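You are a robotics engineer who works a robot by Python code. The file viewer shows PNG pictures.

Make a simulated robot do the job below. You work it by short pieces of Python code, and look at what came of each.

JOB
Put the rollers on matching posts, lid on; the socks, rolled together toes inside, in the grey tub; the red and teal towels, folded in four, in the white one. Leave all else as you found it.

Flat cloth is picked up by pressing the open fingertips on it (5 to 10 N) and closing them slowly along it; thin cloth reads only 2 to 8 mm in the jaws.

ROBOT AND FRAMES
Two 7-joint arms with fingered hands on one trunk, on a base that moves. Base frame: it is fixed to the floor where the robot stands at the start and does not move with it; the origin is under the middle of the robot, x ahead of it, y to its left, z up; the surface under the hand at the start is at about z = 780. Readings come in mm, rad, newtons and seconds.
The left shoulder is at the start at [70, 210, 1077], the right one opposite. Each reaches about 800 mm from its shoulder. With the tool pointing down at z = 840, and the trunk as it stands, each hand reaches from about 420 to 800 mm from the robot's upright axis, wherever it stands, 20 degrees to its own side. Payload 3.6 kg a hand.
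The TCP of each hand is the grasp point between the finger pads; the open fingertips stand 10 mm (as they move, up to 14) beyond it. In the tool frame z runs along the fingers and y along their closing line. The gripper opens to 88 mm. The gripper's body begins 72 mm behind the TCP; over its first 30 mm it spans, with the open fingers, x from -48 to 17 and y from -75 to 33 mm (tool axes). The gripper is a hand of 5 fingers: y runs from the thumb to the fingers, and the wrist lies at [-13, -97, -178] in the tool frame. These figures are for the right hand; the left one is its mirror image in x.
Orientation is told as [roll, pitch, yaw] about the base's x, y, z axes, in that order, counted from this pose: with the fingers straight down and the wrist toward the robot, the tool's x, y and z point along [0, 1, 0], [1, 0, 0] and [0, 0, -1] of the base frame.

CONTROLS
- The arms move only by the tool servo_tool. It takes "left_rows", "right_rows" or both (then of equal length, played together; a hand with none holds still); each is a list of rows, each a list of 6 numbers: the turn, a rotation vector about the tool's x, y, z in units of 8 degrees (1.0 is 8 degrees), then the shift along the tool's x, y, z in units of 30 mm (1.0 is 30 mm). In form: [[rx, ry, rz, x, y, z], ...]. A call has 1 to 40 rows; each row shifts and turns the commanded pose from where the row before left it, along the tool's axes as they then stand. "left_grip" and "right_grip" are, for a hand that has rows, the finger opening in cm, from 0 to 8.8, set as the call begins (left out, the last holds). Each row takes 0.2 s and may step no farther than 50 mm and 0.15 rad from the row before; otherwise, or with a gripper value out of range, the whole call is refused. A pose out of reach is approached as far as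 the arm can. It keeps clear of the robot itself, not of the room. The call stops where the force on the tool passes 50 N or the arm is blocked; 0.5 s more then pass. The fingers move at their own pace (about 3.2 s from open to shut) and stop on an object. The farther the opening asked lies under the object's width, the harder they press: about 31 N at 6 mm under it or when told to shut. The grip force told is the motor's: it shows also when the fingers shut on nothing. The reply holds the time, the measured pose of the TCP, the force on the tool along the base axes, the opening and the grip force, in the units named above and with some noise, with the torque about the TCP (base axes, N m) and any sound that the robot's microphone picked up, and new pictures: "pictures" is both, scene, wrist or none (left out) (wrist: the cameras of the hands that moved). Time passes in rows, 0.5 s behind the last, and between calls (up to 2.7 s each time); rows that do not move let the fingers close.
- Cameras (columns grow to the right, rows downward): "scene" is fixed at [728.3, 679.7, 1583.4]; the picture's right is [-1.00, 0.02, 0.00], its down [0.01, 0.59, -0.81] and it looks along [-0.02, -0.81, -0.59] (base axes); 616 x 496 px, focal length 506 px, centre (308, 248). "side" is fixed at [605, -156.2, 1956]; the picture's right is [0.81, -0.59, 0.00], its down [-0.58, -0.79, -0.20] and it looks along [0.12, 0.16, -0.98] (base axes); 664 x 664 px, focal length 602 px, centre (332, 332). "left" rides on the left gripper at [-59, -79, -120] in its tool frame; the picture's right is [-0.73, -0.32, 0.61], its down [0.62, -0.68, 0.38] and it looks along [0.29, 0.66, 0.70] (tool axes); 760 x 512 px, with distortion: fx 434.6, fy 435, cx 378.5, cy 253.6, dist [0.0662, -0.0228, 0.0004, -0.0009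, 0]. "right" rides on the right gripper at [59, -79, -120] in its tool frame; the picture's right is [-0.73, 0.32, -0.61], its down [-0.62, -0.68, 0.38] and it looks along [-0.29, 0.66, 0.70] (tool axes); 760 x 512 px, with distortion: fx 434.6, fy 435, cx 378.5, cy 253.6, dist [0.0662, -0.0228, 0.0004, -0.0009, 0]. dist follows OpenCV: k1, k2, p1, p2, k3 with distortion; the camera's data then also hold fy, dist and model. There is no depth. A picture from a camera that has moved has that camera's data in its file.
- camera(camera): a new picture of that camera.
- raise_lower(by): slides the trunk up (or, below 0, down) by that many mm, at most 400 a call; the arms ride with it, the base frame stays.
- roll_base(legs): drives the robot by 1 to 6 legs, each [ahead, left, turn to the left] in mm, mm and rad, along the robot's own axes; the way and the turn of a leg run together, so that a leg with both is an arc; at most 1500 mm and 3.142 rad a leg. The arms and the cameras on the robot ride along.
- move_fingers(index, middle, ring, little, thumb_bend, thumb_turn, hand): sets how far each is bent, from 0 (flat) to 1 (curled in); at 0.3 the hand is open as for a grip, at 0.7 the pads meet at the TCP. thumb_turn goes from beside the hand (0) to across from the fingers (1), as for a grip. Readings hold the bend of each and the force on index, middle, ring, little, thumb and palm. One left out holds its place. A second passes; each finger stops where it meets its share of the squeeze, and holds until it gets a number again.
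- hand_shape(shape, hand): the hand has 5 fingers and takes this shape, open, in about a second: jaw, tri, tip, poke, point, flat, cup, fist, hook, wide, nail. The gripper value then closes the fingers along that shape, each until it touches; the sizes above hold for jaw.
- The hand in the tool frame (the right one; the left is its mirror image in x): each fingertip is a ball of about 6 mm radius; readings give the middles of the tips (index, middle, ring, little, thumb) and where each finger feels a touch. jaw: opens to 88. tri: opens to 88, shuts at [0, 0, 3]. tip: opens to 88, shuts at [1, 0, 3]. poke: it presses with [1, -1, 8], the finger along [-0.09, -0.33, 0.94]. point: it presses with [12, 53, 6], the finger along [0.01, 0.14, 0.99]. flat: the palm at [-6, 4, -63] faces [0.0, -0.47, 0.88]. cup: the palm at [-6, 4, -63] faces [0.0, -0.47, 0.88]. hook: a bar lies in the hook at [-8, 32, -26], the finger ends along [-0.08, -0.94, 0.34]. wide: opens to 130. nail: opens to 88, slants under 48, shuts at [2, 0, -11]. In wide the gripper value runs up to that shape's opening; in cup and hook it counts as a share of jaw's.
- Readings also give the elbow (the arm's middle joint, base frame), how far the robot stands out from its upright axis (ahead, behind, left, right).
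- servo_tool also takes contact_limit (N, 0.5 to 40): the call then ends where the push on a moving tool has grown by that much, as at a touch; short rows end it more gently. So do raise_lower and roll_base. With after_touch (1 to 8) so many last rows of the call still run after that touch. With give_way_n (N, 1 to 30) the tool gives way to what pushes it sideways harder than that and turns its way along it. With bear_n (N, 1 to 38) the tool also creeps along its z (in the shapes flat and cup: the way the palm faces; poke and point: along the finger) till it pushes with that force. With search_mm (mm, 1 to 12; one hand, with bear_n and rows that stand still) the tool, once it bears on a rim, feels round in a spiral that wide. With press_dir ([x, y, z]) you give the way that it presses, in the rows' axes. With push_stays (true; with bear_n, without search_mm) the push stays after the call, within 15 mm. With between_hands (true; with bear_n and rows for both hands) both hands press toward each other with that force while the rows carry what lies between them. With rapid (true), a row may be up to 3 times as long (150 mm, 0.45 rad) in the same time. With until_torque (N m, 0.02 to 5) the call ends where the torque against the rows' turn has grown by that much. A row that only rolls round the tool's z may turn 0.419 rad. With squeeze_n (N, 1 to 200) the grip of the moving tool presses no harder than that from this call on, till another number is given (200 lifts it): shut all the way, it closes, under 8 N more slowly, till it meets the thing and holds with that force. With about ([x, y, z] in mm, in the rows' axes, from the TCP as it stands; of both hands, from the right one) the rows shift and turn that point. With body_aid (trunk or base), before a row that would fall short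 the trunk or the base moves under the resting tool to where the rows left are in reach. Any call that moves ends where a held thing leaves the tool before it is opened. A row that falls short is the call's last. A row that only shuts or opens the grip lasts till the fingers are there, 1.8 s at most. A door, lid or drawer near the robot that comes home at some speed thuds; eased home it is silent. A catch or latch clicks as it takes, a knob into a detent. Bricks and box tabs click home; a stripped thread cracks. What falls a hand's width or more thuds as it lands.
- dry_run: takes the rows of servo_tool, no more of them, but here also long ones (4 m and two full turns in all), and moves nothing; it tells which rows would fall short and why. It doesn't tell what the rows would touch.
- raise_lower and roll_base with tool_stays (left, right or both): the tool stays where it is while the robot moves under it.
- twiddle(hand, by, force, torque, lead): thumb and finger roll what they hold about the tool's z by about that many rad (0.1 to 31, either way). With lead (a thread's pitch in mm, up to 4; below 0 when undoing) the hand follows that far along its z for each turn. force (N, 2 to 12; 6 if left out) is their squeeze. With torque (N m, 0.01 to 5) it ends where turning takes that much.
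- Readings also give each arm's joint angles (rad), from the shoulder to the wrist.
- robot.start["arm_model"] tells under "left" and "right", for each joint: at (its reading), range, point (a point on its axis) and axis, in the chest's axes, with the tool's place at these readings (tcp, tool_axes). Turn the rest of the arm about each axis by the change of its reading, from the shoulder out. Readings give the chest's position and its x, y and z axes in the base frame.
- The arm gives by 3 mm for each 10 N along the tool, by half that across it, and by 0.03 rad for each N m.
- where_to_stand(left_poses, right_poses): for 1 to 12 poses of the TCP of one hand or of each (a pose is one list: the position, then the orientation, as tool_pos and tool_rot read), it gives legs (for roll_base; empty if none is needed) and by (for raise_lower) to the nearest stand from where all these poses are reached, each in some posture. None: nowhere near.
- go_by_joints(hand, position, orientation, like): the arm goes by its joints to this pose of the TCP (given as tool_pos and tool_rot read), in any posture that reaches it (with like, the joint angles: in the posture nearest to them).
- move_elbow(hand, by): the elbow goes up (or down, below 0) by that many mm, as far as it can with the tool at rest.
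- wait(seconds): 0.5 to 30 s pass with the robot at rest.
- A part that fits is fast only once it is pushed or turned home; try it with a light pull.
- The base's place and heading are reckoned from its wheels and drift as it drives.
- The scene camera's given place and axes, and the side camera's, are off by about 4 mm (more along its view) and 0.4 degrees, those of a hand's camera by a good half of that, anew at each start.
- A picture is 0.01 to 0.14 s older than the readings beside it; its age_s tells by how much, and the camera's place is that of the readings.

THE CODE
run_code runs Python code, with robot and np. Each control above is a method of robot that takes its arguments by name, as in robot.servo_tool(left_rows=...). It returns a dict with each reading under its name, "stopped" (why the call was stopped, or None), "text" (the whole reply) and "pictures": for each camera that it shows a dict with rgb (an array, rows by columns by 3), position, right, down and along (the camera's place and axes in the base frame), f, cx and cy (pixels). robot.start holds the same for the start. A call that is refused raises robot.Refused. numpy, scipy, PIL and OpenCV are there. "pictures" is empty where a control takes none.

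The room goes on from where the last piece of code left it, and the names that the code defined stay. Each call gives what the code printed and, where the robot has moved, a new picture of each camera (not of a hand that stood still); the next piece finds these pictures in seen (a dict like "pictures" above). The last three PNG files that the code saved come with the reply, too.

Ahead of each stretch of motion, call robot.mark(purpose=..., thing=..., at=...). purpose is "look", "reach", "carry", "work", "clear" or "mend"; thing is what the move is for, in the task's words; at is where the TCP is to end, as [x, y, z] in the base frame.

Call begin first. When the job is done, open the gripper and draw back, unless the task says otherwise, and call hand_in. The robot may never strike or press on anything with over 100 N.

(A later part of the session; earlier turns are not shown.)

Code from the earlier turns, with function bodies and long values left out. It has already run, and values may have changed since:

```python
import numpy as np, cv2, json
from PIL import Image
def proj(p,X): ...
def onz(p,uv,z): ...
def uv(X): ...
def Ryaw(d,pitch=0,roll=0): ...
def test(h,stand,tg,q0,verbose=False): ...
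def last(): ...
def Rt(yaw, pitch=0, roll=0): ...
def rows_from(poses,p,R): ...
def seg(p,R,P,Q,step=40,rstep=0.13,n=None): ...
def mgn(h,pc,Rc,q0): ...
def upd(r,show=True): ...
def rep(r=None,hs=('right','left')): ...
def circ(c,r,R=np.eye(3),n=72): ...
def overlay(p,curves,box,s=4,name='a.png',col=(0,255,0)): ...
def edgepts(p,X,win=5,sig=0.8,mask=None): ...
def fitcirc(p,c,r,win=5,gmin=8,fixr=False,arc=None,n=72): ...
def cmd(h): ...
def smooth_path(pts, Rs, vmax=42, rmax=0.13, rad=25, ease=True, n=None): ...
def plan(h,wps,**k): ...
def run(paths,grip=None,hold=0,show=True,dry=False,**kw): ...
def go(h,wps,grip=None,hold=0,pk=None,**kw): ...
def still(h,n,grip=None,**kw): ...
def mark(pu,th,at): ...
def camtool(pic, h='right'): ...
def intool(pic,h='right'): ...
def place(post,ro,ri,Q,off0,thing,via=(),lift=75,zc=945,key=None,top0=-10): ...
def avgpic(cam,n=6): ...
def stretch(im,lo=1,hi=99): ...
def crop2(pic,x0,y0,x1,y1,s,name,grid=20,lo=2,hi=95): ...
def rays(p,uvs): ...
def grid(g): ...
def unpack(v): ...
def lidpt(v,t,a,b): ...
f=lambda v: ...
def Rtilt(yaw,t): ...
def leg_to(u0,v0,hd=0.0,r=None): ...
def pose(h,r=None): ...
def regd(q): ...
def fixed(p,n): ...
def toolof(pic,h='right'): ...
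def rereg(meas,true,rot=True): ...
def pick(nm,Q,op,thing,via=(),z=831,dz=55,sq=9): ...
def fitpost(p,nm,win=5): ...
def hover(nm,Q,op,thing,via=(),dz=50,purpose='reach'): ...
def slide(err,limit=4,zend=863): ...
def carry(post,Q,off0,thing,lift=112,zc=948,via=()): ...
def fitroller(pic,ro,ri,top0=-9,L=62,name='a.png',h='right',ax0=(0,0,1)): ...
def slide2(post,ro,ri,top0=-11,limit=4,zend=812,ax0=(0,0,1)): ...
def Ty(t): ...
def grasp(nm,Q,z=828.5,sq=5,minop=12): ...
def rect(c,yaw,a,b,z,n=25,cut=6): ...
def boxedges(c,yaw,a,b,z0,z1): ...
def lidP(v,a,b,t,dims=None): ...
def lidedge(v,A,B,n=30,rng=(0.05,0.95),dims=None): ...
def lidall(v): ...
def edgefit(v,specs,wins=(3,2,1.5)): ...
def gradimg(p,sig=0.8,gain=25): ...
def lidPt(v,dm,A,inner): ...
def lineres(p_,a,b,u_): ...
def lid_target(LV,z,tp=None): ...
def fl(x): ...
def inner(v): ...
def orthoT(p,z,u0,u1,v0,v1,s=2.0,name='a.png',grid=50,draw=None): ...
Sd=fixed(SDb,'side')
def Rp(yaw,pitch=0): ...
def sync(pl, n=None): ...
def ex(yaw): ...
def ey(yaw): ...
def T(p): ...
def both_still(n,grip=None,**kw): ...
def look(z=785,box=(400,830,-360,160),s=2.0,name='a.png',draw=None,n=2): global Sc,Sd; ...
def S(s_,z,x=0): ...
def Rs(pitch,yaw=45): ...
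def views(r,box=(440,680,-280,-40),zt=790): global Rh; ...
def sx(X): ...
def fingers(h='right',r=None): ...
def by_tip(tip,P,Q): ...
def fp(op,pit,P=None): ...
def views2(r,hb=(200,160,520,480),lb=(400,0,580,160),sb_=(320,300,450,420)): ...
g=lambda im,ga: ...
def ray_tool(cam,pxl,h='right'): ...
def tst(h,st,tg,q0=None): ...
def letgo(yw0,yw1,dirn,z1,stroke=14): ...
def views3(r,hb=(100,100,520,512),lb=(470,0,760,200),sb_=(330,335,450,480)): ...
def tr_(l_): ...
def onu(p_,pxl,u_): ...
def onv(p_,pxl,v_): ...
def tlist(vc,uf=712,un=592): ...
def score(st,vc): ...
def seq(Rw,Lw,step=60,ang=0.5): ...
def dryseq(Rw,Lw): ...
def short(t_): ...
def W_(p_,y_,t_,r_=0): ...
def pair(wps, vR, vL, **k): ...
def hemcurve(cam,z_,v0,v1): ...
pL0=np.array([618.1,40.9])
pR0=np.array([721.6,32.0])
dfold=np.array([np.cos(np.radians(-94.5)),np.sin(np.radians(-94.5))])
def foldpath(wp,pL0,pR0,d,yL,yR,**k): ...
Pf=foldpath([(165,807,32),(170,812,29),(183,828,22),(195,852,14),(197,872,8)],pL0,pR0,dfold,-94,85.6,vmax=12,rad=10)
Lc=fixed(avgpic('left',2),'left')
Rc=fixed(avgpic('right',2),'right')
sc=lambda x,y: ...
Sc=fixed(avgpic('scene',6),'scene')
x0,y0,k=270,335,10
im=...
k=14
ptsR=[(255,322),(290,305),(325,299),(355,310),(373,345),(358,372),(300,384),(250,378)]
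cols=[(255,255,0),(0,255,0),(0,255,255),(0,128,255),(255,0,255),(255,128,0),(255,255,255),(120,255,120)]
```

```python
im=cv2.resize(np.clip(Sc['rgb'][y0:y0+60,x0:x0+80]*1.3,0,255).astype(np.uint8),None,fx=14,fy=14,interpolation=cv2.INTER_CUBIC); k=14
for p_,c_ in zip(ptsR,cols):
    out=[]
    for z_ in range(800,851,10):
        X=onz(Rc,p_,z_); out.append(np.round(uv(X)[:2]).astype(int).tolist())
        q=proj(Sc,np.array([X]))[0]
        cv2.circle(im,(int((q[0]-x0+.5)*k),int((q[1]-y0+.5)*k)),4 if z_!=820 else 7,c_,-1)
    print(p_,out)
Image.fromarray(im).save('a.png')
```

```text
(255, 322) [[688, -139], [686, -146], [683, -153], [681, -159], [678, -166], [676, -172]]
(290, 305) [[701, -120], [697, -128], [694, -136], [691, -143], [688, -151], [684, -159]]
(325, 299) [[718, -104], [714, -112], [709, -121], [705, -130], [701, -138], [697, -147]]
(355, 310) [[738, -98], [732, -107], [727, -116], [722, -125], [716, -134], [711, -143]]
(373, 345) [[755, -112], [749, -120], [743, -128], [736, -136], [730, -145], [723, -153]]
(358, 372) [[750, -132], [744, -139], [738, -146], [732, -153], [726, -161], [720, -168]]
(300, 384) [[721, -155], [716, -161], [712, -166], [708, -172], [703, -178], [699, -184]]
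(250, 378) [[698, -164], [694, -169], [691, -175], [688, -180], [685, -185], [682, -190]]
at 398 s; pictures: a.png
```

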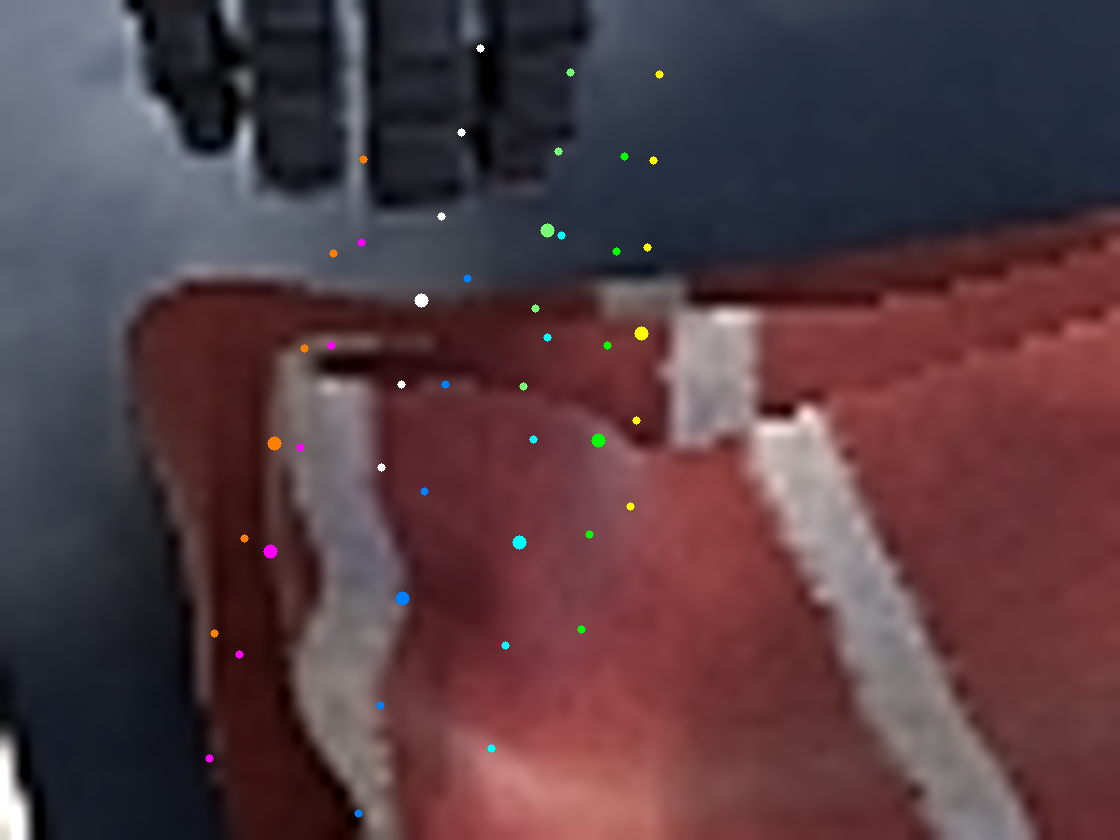

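```python
QL=Rt(-94,30); QR=Rt(86,-32)
tipL=[9,41,3]
pinT=by_tip(tipL,T((630,-180,790)),QL); print(uv(pinT[0]))
pr=T((717,-141,817)); zR=QR[:,2]
k=dict(vmax=20,rad=20)
Pm=sync({'left':([(pinT[0]+[0,0,40],QL),(pinT[0]+[0,0,9],QL)],k),'right':([(pr-zR*45,QR),(pr-zR*14,QR)],k)})
print(len(Pm['left']),short(run(dict(Pm),dry=True)))
print(short(run({'left':[pinT]*5,'right':[(pr,QR),W_((719,-148,842),86,-30),W_((722,-163,830),86,-32),W_((723,-169,811),86,-35),W_((723,-200,850),86,-30)]},dry=True)))
print(uv(pr-zR*45),uv(pr-zR*14))
```

```text
[ 623.39 -145.45  813.1 ]
6 every row is in reach
every row is in reach
[ 715.34 -164.79  855.16] [ 716.48 -148.4   828.87]
at 398 s; pictures: scene, side
```

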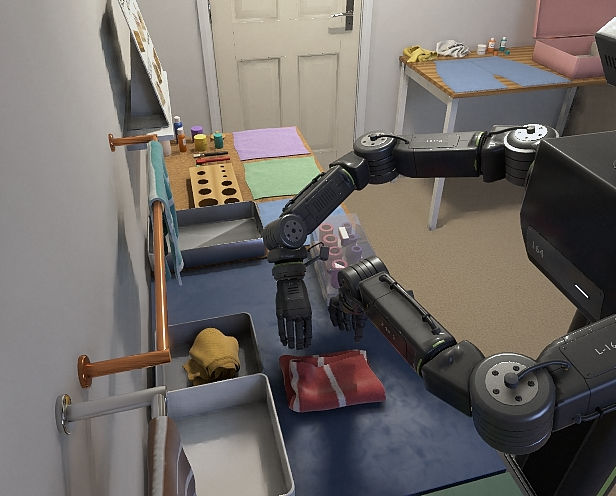

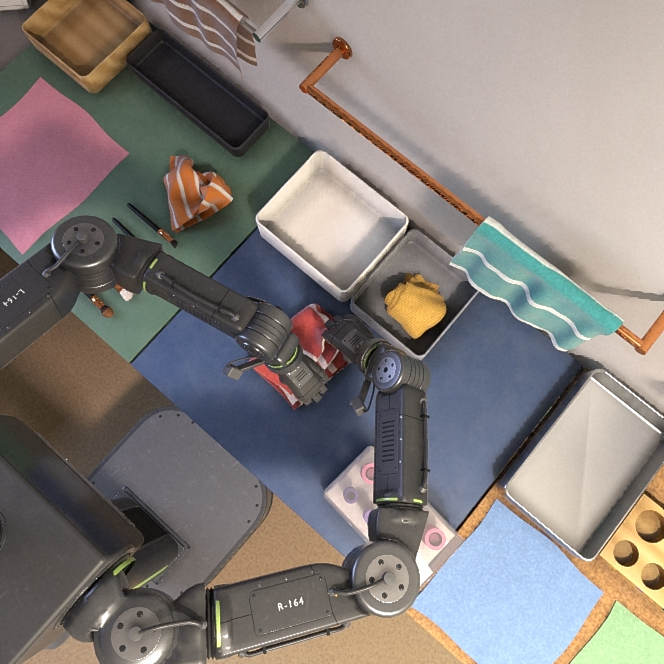

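```python
pinT=by_tip(tipL,T((623,-179,790)),QL)
mark('mend','red towel (far corner ends short)',pr)
k=dict(vmax=14,rad=20,rmax=0.09)
Pm=sync({'left':([(pinT[0]+[0,0,40],QL),(pinT[0]+[0,0,12],QL)],k),'right':([(pr-zR*48,QR),(pr-zR*16,QR)],k)})
r=run(Pm,grip={'left':70,'right':52})
print(uv(fingers('left')).round(1) if False else [uv(x).round(1).tolist() for x in fingers('left')]); print([uv(x).round(1).tolist() for x in fingers('right')])
Sc=fixed(avgpic('scene',3),'scene')
Image.fromarray(np.clip(Sc['rgb'][300:430,250:410],0,255).astype(np.uint8)).resize((1120,910),Image.BICUBIC).save('b.png')
```

```text
err left [ 0.  -0.7 -3. ] [ 0.3 -0.   0. ] rows 9
  err right [ 1.4 -1.7 -2.3] [-0.1  0.1  0.1] rows 9
t 400.5 stopped None
  left uv [ 616.3 -145.2  822.1] rpyT [  0.1  30.3 -93.9] F [-0.6, -0.1, -0.1] open 70.0 gf 0.1 ff [0.0, 0.0, 0.1, 0.0, 0.0, 0.1]
  right uv [ 717.4 -151.4  828.3] rpyT [  0.1 -31.9  86. ] F [0.4, -0.1, 0.1] open 52.1 gf 0.0 ff [0.0, 0.0, 0.0, 0.0, 0.1, 0.1]
  >> ["left joints allow a turn about the tool's z of: [0.524, -1.396]", "right joints allow a turn about the tool's z of: [1.222, -0.524]"]
[[608.3, -178.0, 798.2], [622.6, -178.5, 800.2], [636.3, -182.0, 801.4], [648.7, -190.9, 812.0], [619.1, -107.6, 840.9]]
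[[713.9, -121.8, 842.1], [729.1, -123.2, 842.9], [743.7, -125.6, 845.6], [755.2, -130.2, 855.2], [716.5, -177.5, 808.8]]
at 400 s; pictures: scene, right, left, side, b.png
```

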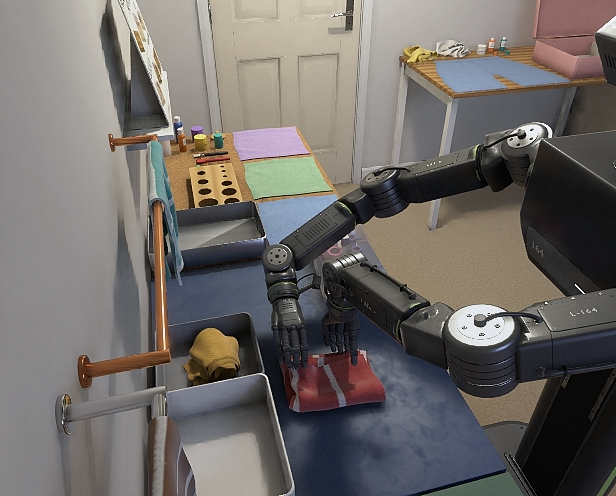

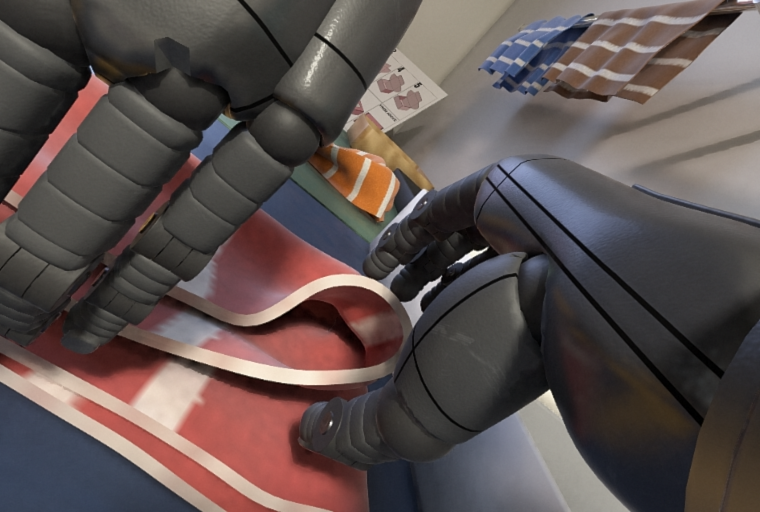

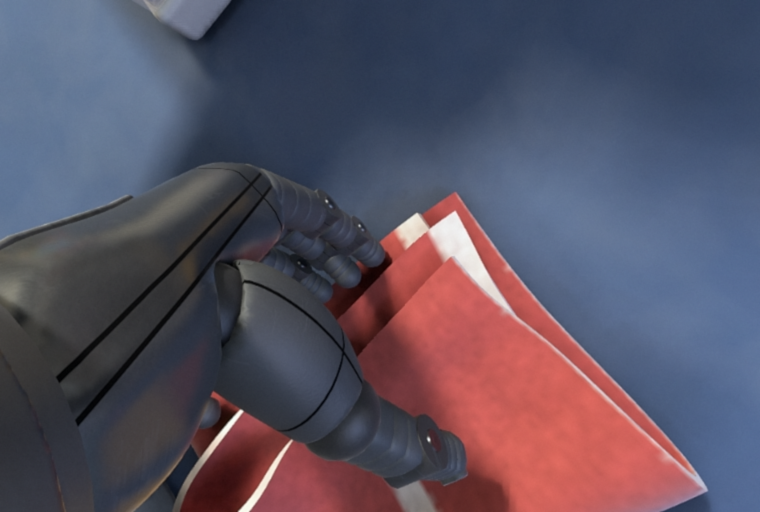

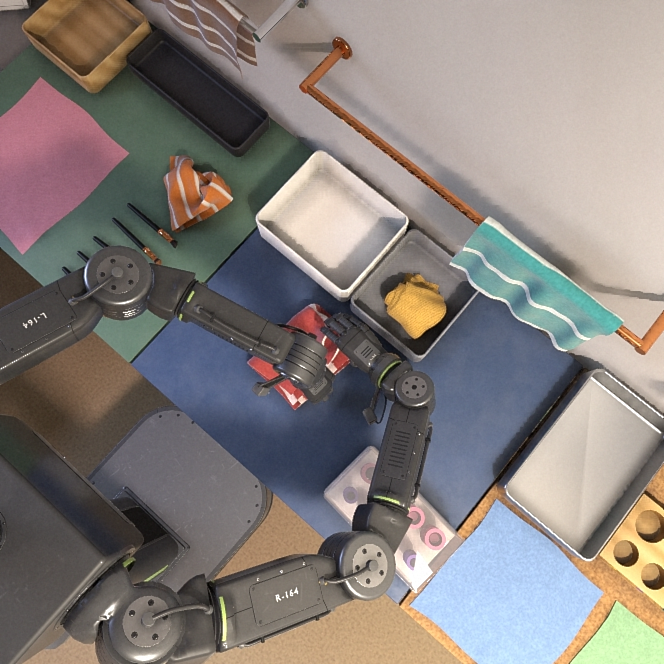

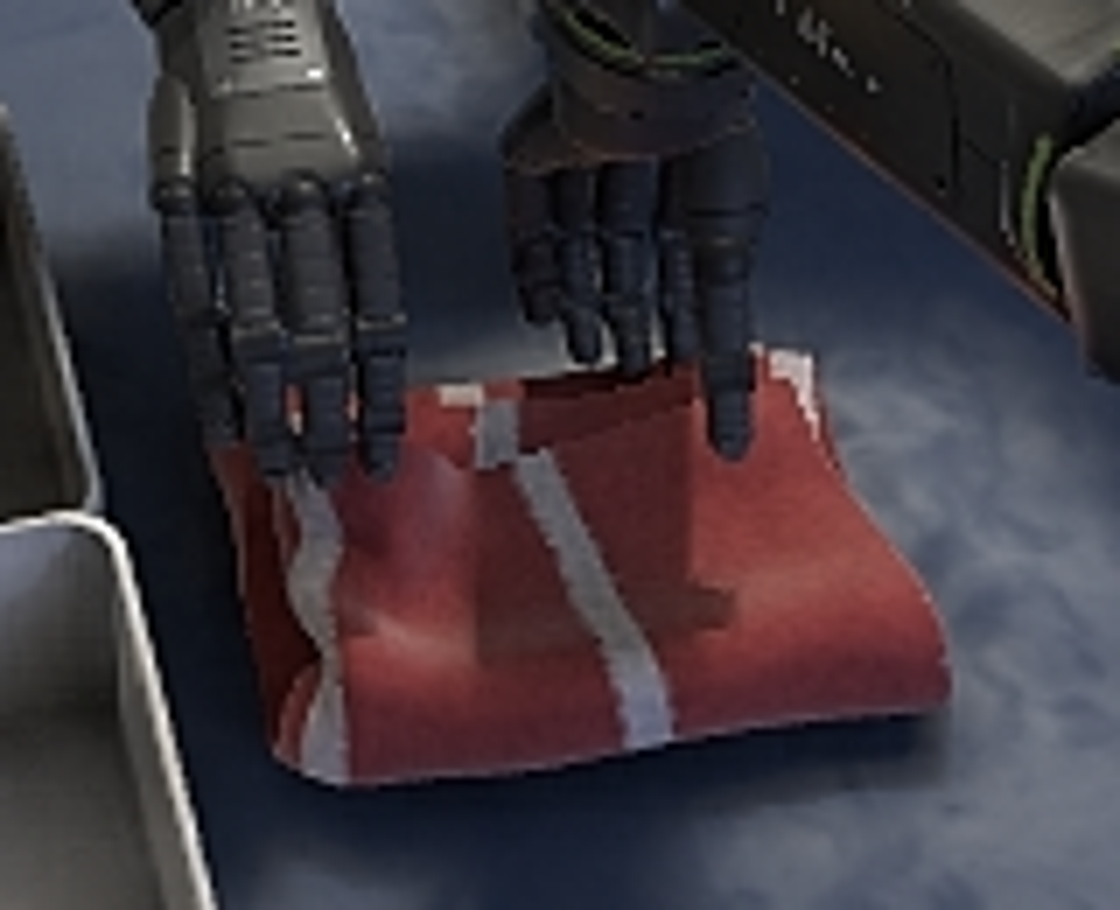

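```python
mark('mend','red towel (pin bottom layers, pinch top corner)',pr)
pL,QLc=cmd('left'); pL2=pL+T((5,1.5,0))-T((0,0,0))+[0,0,-4]
Pm=sync({'left':([(pL2,QL)],dict(vmax=8)),'right':([(T((716,-139.5,818)),QR)],dict(vmax=8))})
r=run(Pm,contact_limit=6)
r=go('left',[(pL2+[0,0,-10],QL)],pk=dict(vmax=2,ease=False),contact_limit=3.5)
print([uv(x).round(1).tolist() for x in fingers('left')])
r=still('right',6,grip=0,squeeze_n=6)
rep(r,('left',))
```

```text
err left [-0.3 -1.1 -2.8] [ 0.2 -0.1  0. ] rows 4
  err right [ 1.2 -1.6 -2.4] [-0.2  0.1  0.1] rows 4
t 401.8 stopped None
  left uv [ 620.8 -144.   818.3] rpyT [  0.1  30.2 -93.9] F [-1.2, -0.5, -0.2] open 70.0 gf 0.0 ff [0.1, 0.1, 0.0, 0.0, 0.0, 0.0]
  right uv [ 716.8 -141.3  815.6] rpyT [  0.1 -31.8  86. ] F [0.8, -0.4, 0.6] open 52.1 gf 0.0 ff [0.1, 0.0, 0.0, 0.0, 0.0, 0.0]
  >> ["left joints allow a turn about the tool's z of: [0.524, -1.396]", "right joints allow a turn about the tool's z of: [1.222, -0.524]"]
  err left [ 0.3 -1.   4.8] [ 0.  0. -0.] rows 6
t 403.3 stopped stopped in row 5 (left hand): the force on the tool changed by as much as was asked; the commanded pose now lies on the row's line, as far along as the tool got
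  left uv [ 621.5 -144.   815.9] rpyT [  0.  30. -94.] F [-0.8, -0.5, 2.2] open 70.0 gf 0.1 ff [0.1, 0.0, 0.0, 0.1, 0.0, 0.1]
  >> ["left joints allow a turn about the tool's z of: [0.524, -1.396]", "stopped in row 5 (left hand): the force on the tool changed by as much as was asked; the commanded pose now lies on the row's line, as far along as the tool got"]
[[614.4, -177.0, 793.5], [627.7, -177.5, 794.1], [641.4, -181.0, 795.3], [653.8, -189.9, 805.9], [624.4, -106.4, 834.5]]
  err right [ 1.  -1.3 -2.4] [-0.2  0.1  0.1] rows 6
t 407.2 stopped None
  right uv [ 716.6 -141.   815.6] rpyT [  0.1 -31.8  86. ] F [0.6, -0.7, 0.4] open 0.0 gf 5.8 ff [0.0, 0.1, 0.1, 0.0, 0.0, 0.0]
  >> ["right joints allow a turn about the tool's z of: [1.222, -0.524]"]
t 407.2 stopped None
  left uv [ 621.6 -144.   815.9] rpyT [  0.1  30.1 -93.9] F [-0.1, -0.2, 2.2] open 69.3 gf 0.1 ff [0.1, 0.0, 0.0, 0.0, 0.1, 0.0]
at 407 s; pictures: scene, right, left, side
```

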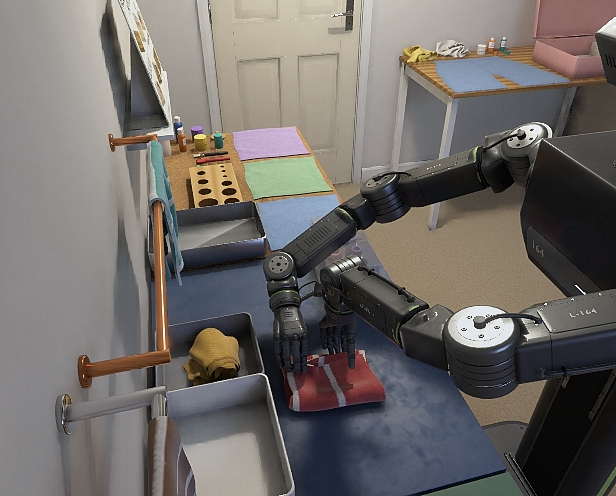

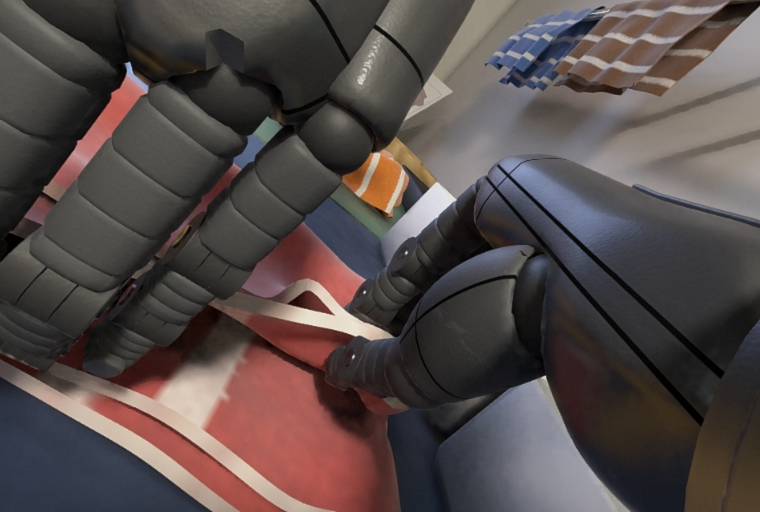

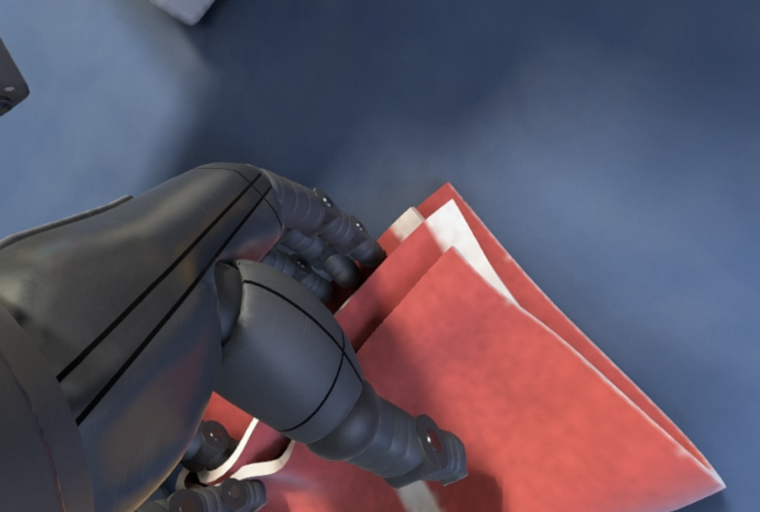

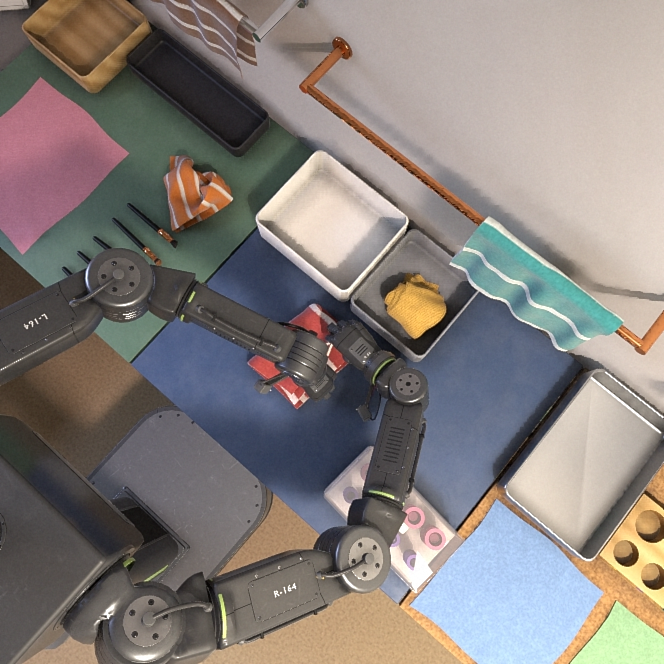

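```python
mark('mend','red towel (corner onto corner)',T((723,-172,815)))
r=go('right',[W_((717,-146,844),86,-32),W_((720,-162,838),86,-33),W_((722,-171,817),86,-35)],pk=dict(vmax=8,rad=10))
rep(r,('left',))
Sc=fixed(avgpic('scene',3),'scene')
Image.fromarray(np.clip(Sc['rgb'][300:430,250:410],0,255).astype(np.uint8)).resize((1120,910),Image.BICUBIC).save('b.png')
look(790,(540,790,-230,-10),4,'a.png');
```

```text
err right [ 0.9 -1.6 -2.1] [-0.3  0.3  0.1] rows 10
t 409.7 stopped None
  right uv [ 722.5 -172.8  814.9] rpyT [  0.4 -34.7  85.9] F [0.4, 0.3, 0.3] open 0.0 gf 6.0 ff [0.1, 0.0, 0.1, 0.0, 0.1, 0.1]
  >> ["right joints allow a turn about the tool's z of: [1.396, -0.175]"]
t 409.7 stopped None
  left uv [ 621.6 -144.   816. ] rpyT [  0.1  30.1 -93.9] F [0.0, -0.3, 2.0] open 70.0 gf 0.0 ff [0.0, 0.1, 0.1, 0.0, 0.0, 0.0]
at 410 s; pictures: scene, right, side, b.png, a.png
```

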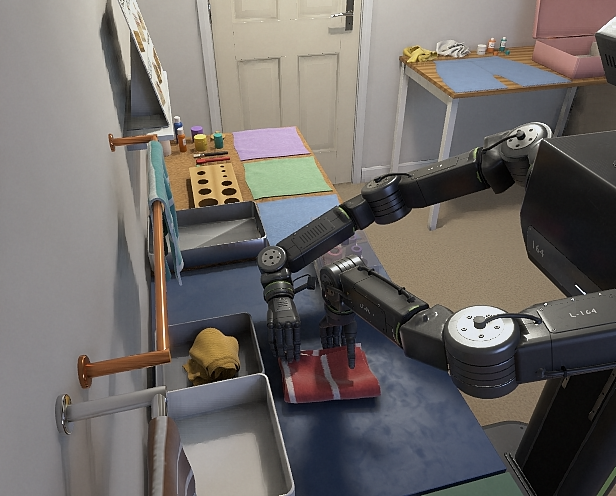

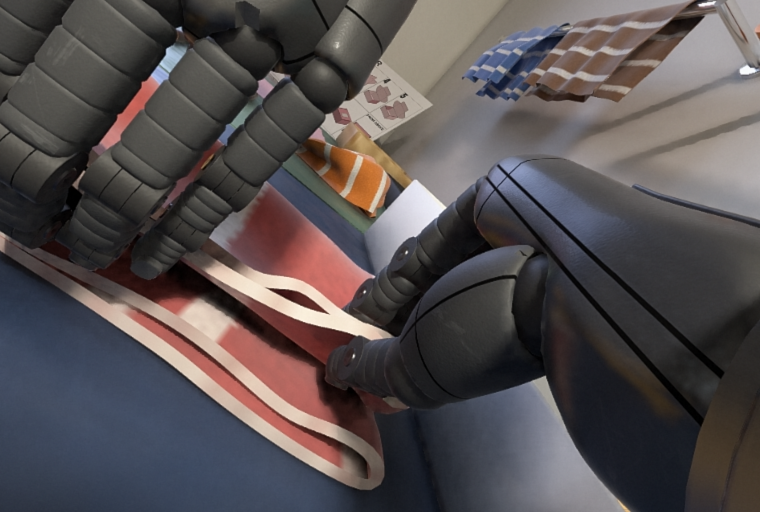

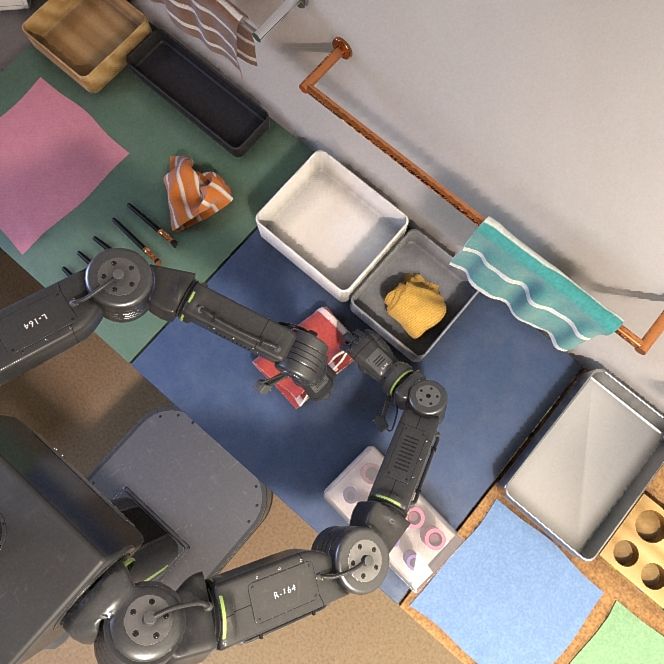

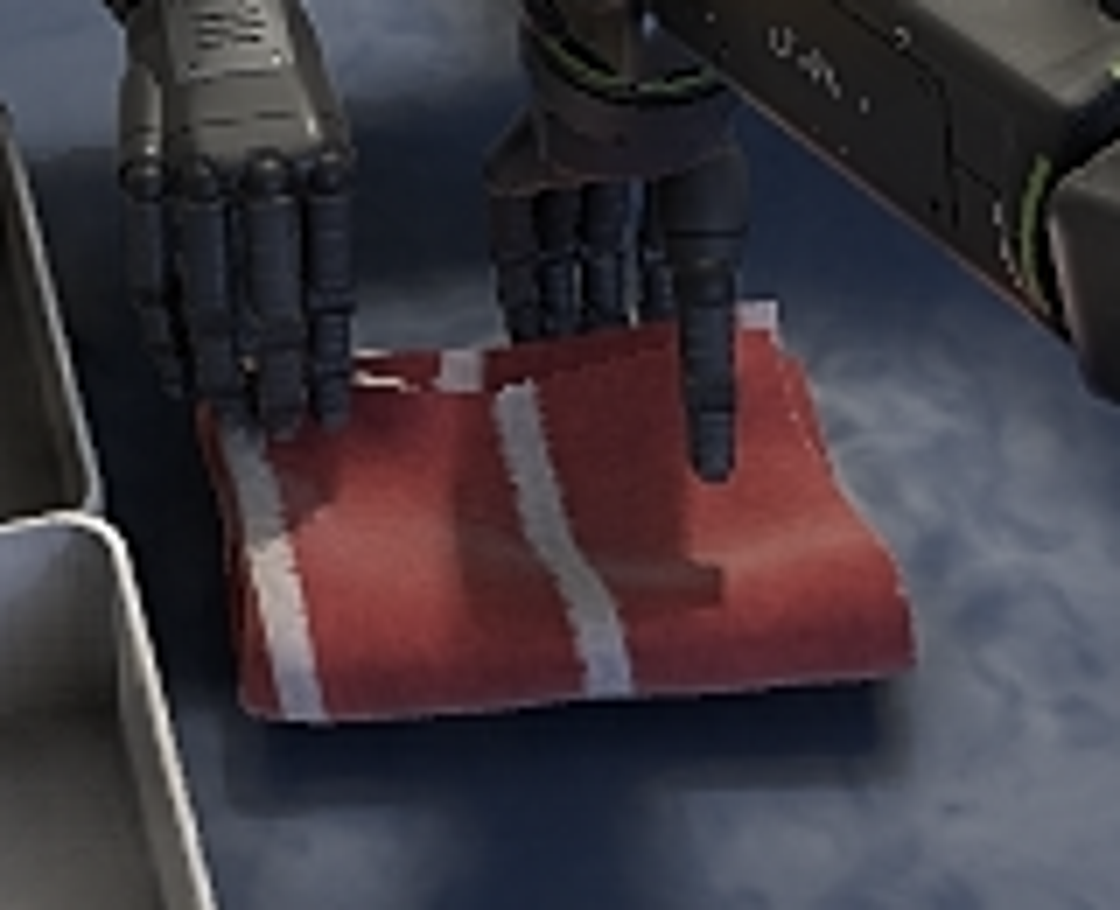

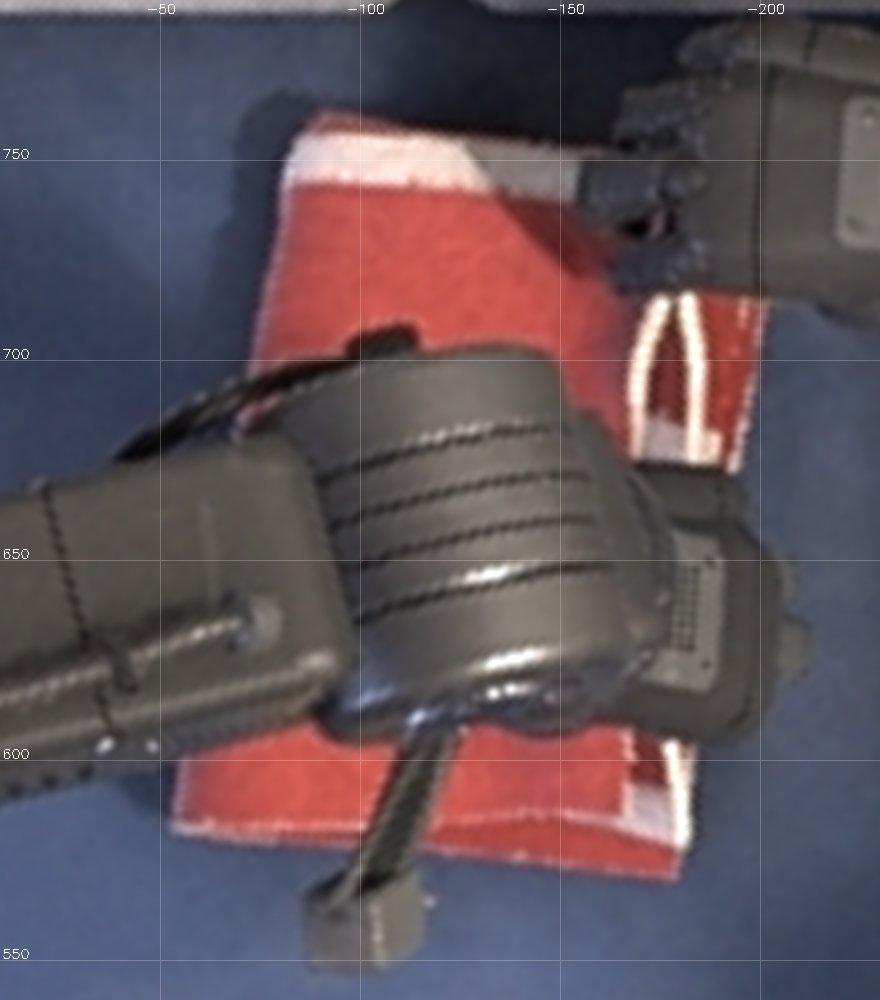

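```python
mark('mend','red towel (corner onto corner)',T((722,-179,811)))
r=go('right',[W_((722,-179,812),86,-35)],pk=dict(vmax=5),show=False)
mark('clear','red towel',T((718,-225,850)))
Pc=plan('right',[W_((721,-203,818),86,-35),W_((716,-228,852),84,-26)],vmax=12,rad=12)
r=run({'right':[cmd('right')]*3+Pc},grip=22)
mark('reach','red towel (folded)',T((655,-85,860)))
k=dict(vmax=30,rad=20)
pL,_=cmd('left')
Pm=sync({'left':([(pL+T((0,-6,30))-T((0,0,0)),QL),W_((640,-120,880),-97,15),W_((660,-72,862),-99,0)],k),'right':([W_((700,-270,930),60,-12),W_((690,-290,1000),30,-8)],k)})
print(short(run(dict(Pm),dry=True)))
r=run(Pm,grip={'left':48})
Sc=fixed(avgpic('scene',3),'scene')
Image.fromarray(np.clip(Sc['rgb'][300:430,250:410],0,255).astype(np.uint8)).resize((1120,910),Image.BICUBIC).save('b.png')
look(795,(540,790,-230,-10),4,'a.png');
```

```text
err right [ 1.2 -1.3 -1.7] [-0.1  0.2  0.2] rows 10
t 414.3 stopped None
  right uv [ 716.9 -229.6  850.3] rpyT [  0.3 -25.9  84. ] F [0.2, 0.0, -0.4] open 21.8 gf 0.0 ff [0.0, 0.0, 0.0, 0.0, 0.0, 0.0]
  >> ["right joints allow a turn about the tool's z of: [0.873, -0.349]"]
every row is in reach
  err left [-0.6  0.2 -1. ] [-0.   0.3  0.1] rows 9
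  err right [ 1.7 -1.5 -1.5] [-0.2 -0.1  0. ] rows 9
t 416.8 stopped None
  left uv [659.5 -71.7 861. ] rpyT [ -0.3   0.  -98.9] F [-0.9, -0.7, 0.0] open 48.2 gf 0.2 ff [0.1, 0.1, 0.1, 0.1, 0.0, 0.0]
  right uv [ 691.3 -291.9  998.5] rpyT [-0.2 -7.9 30.1] F [-0.4, -0.4, -0.4] open 21.8 gf 0.1 ff [0.0, 0.1, 0.0, 0.0, 0.1, 0.0]
  >> ["left joints allow a turn about the tool's z of: [0.873, -2.967]", "right joints allow a turn about the tool's z of: [2.269, -1.396]"]
at 417 s; pictures: scene, right, left, side, b.png, a.png
```

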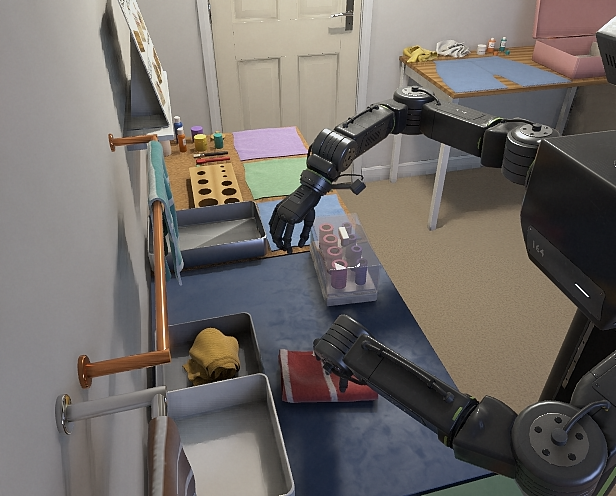

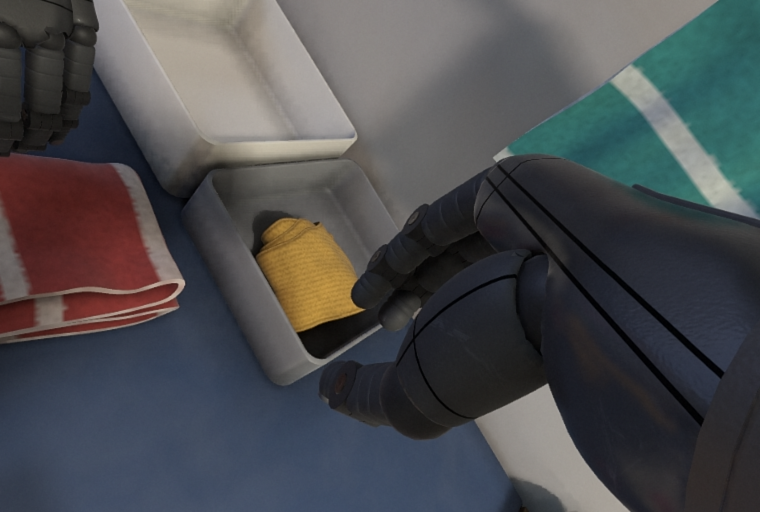

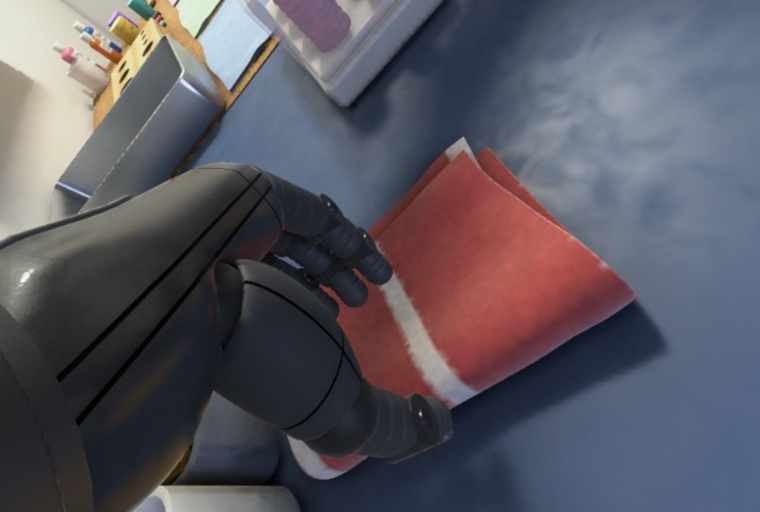

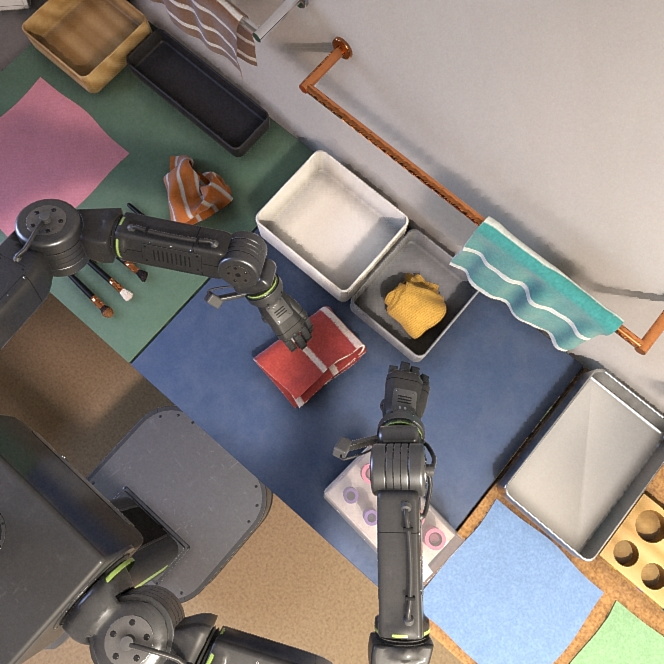

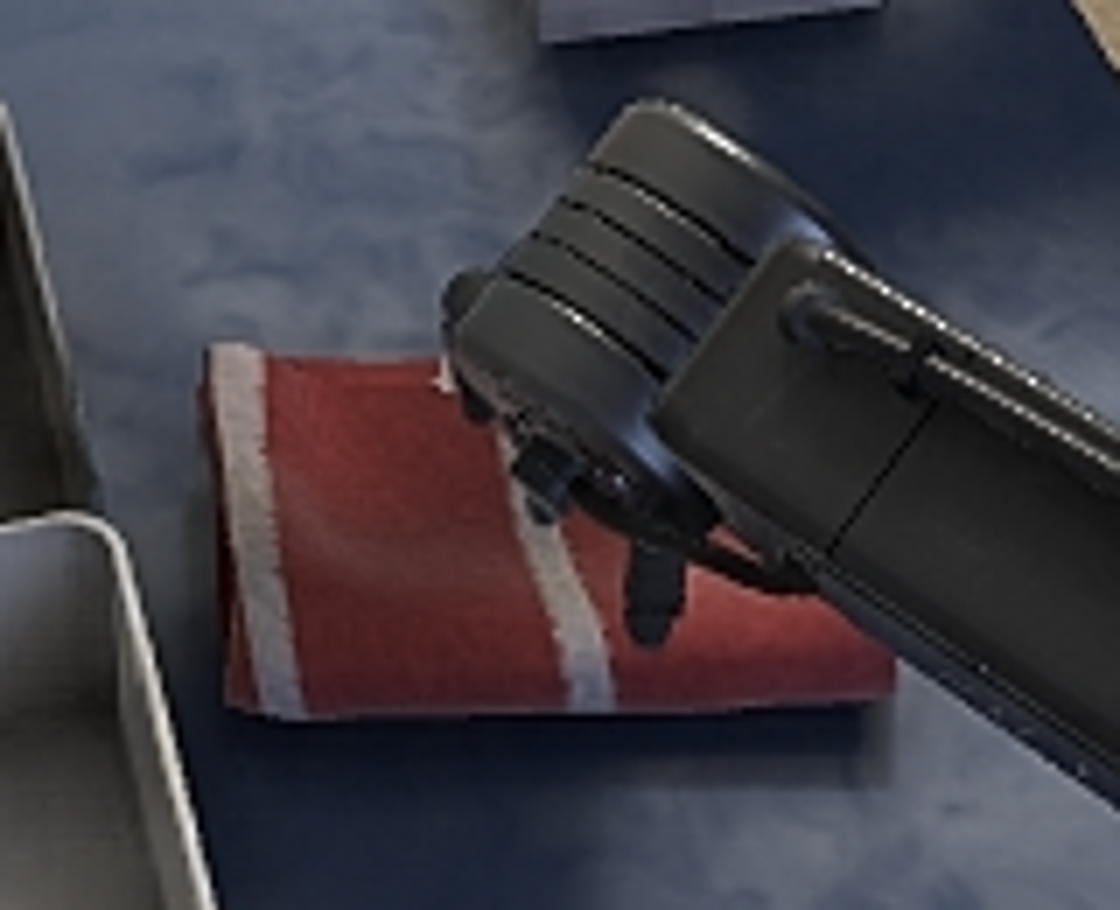

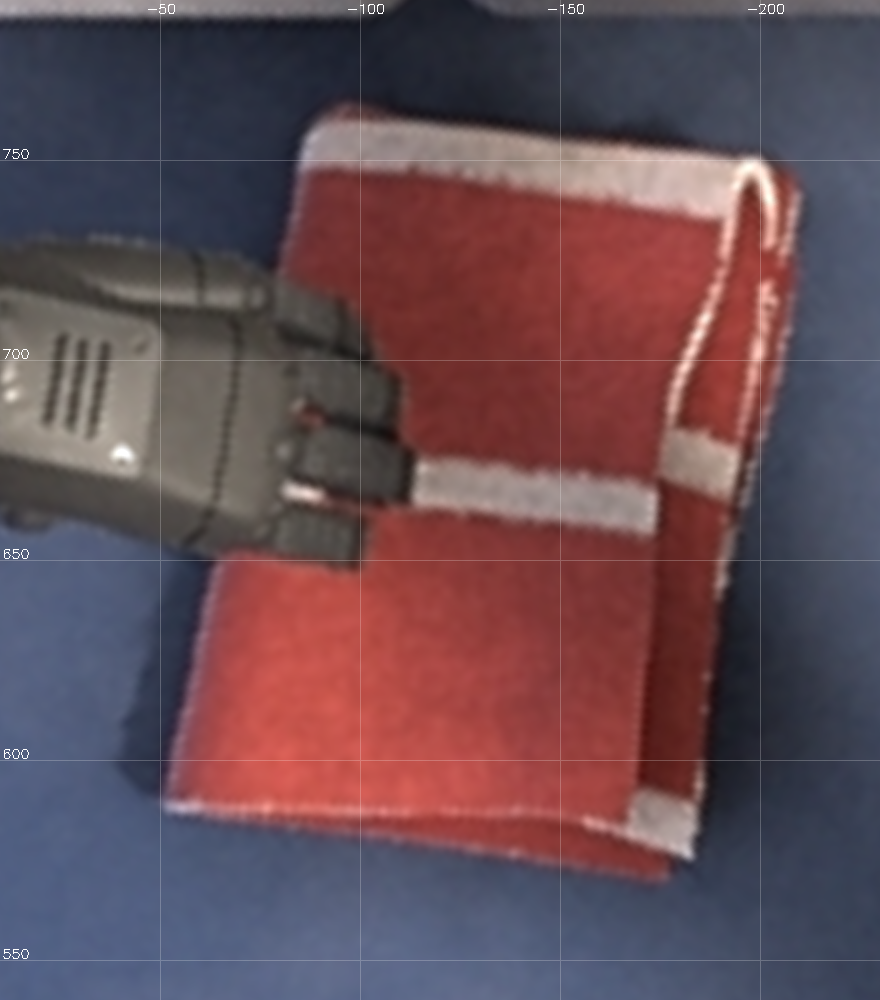

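```python
look(783,(760,1020,-140,160),3,'a.png'); orthoT(Sd,861,760,1020,-140,160,3,'b.png')
def dry1(h,L): return short(run({h:[(T(p_),Rt(y_,t_)) for p_,y_,t_ in L]},dry=True))
for pe,ps in ((5,-20),(0,-20),(10,-15),(-10,-25)):
    print(pe,ps,dry1('left',[((675,-76,797),-101,-12),((675,-90,900),-101,-10),((700,-70,990),-70,-10),((800,-20,1000),-25,ps),((915,4,960),0,ps),((928,4,888),0,ps),((895,4,845),0,(ps+pe)/2),((858,4,802),0,pe),((858,4,900),0,pe)]))
```

```text
5 -20 every row is in reach
0 -20 every row is in reach
10 -15 left hand would fall short: row 8 (row 8: the arm is stretched; short by 16.0 mm and 0.07 rad; another posture of the arm reaches the last pose; with 
-10 -25 every row is in reach
at 417 s; pictures: scene, side, a.png, b.png
```

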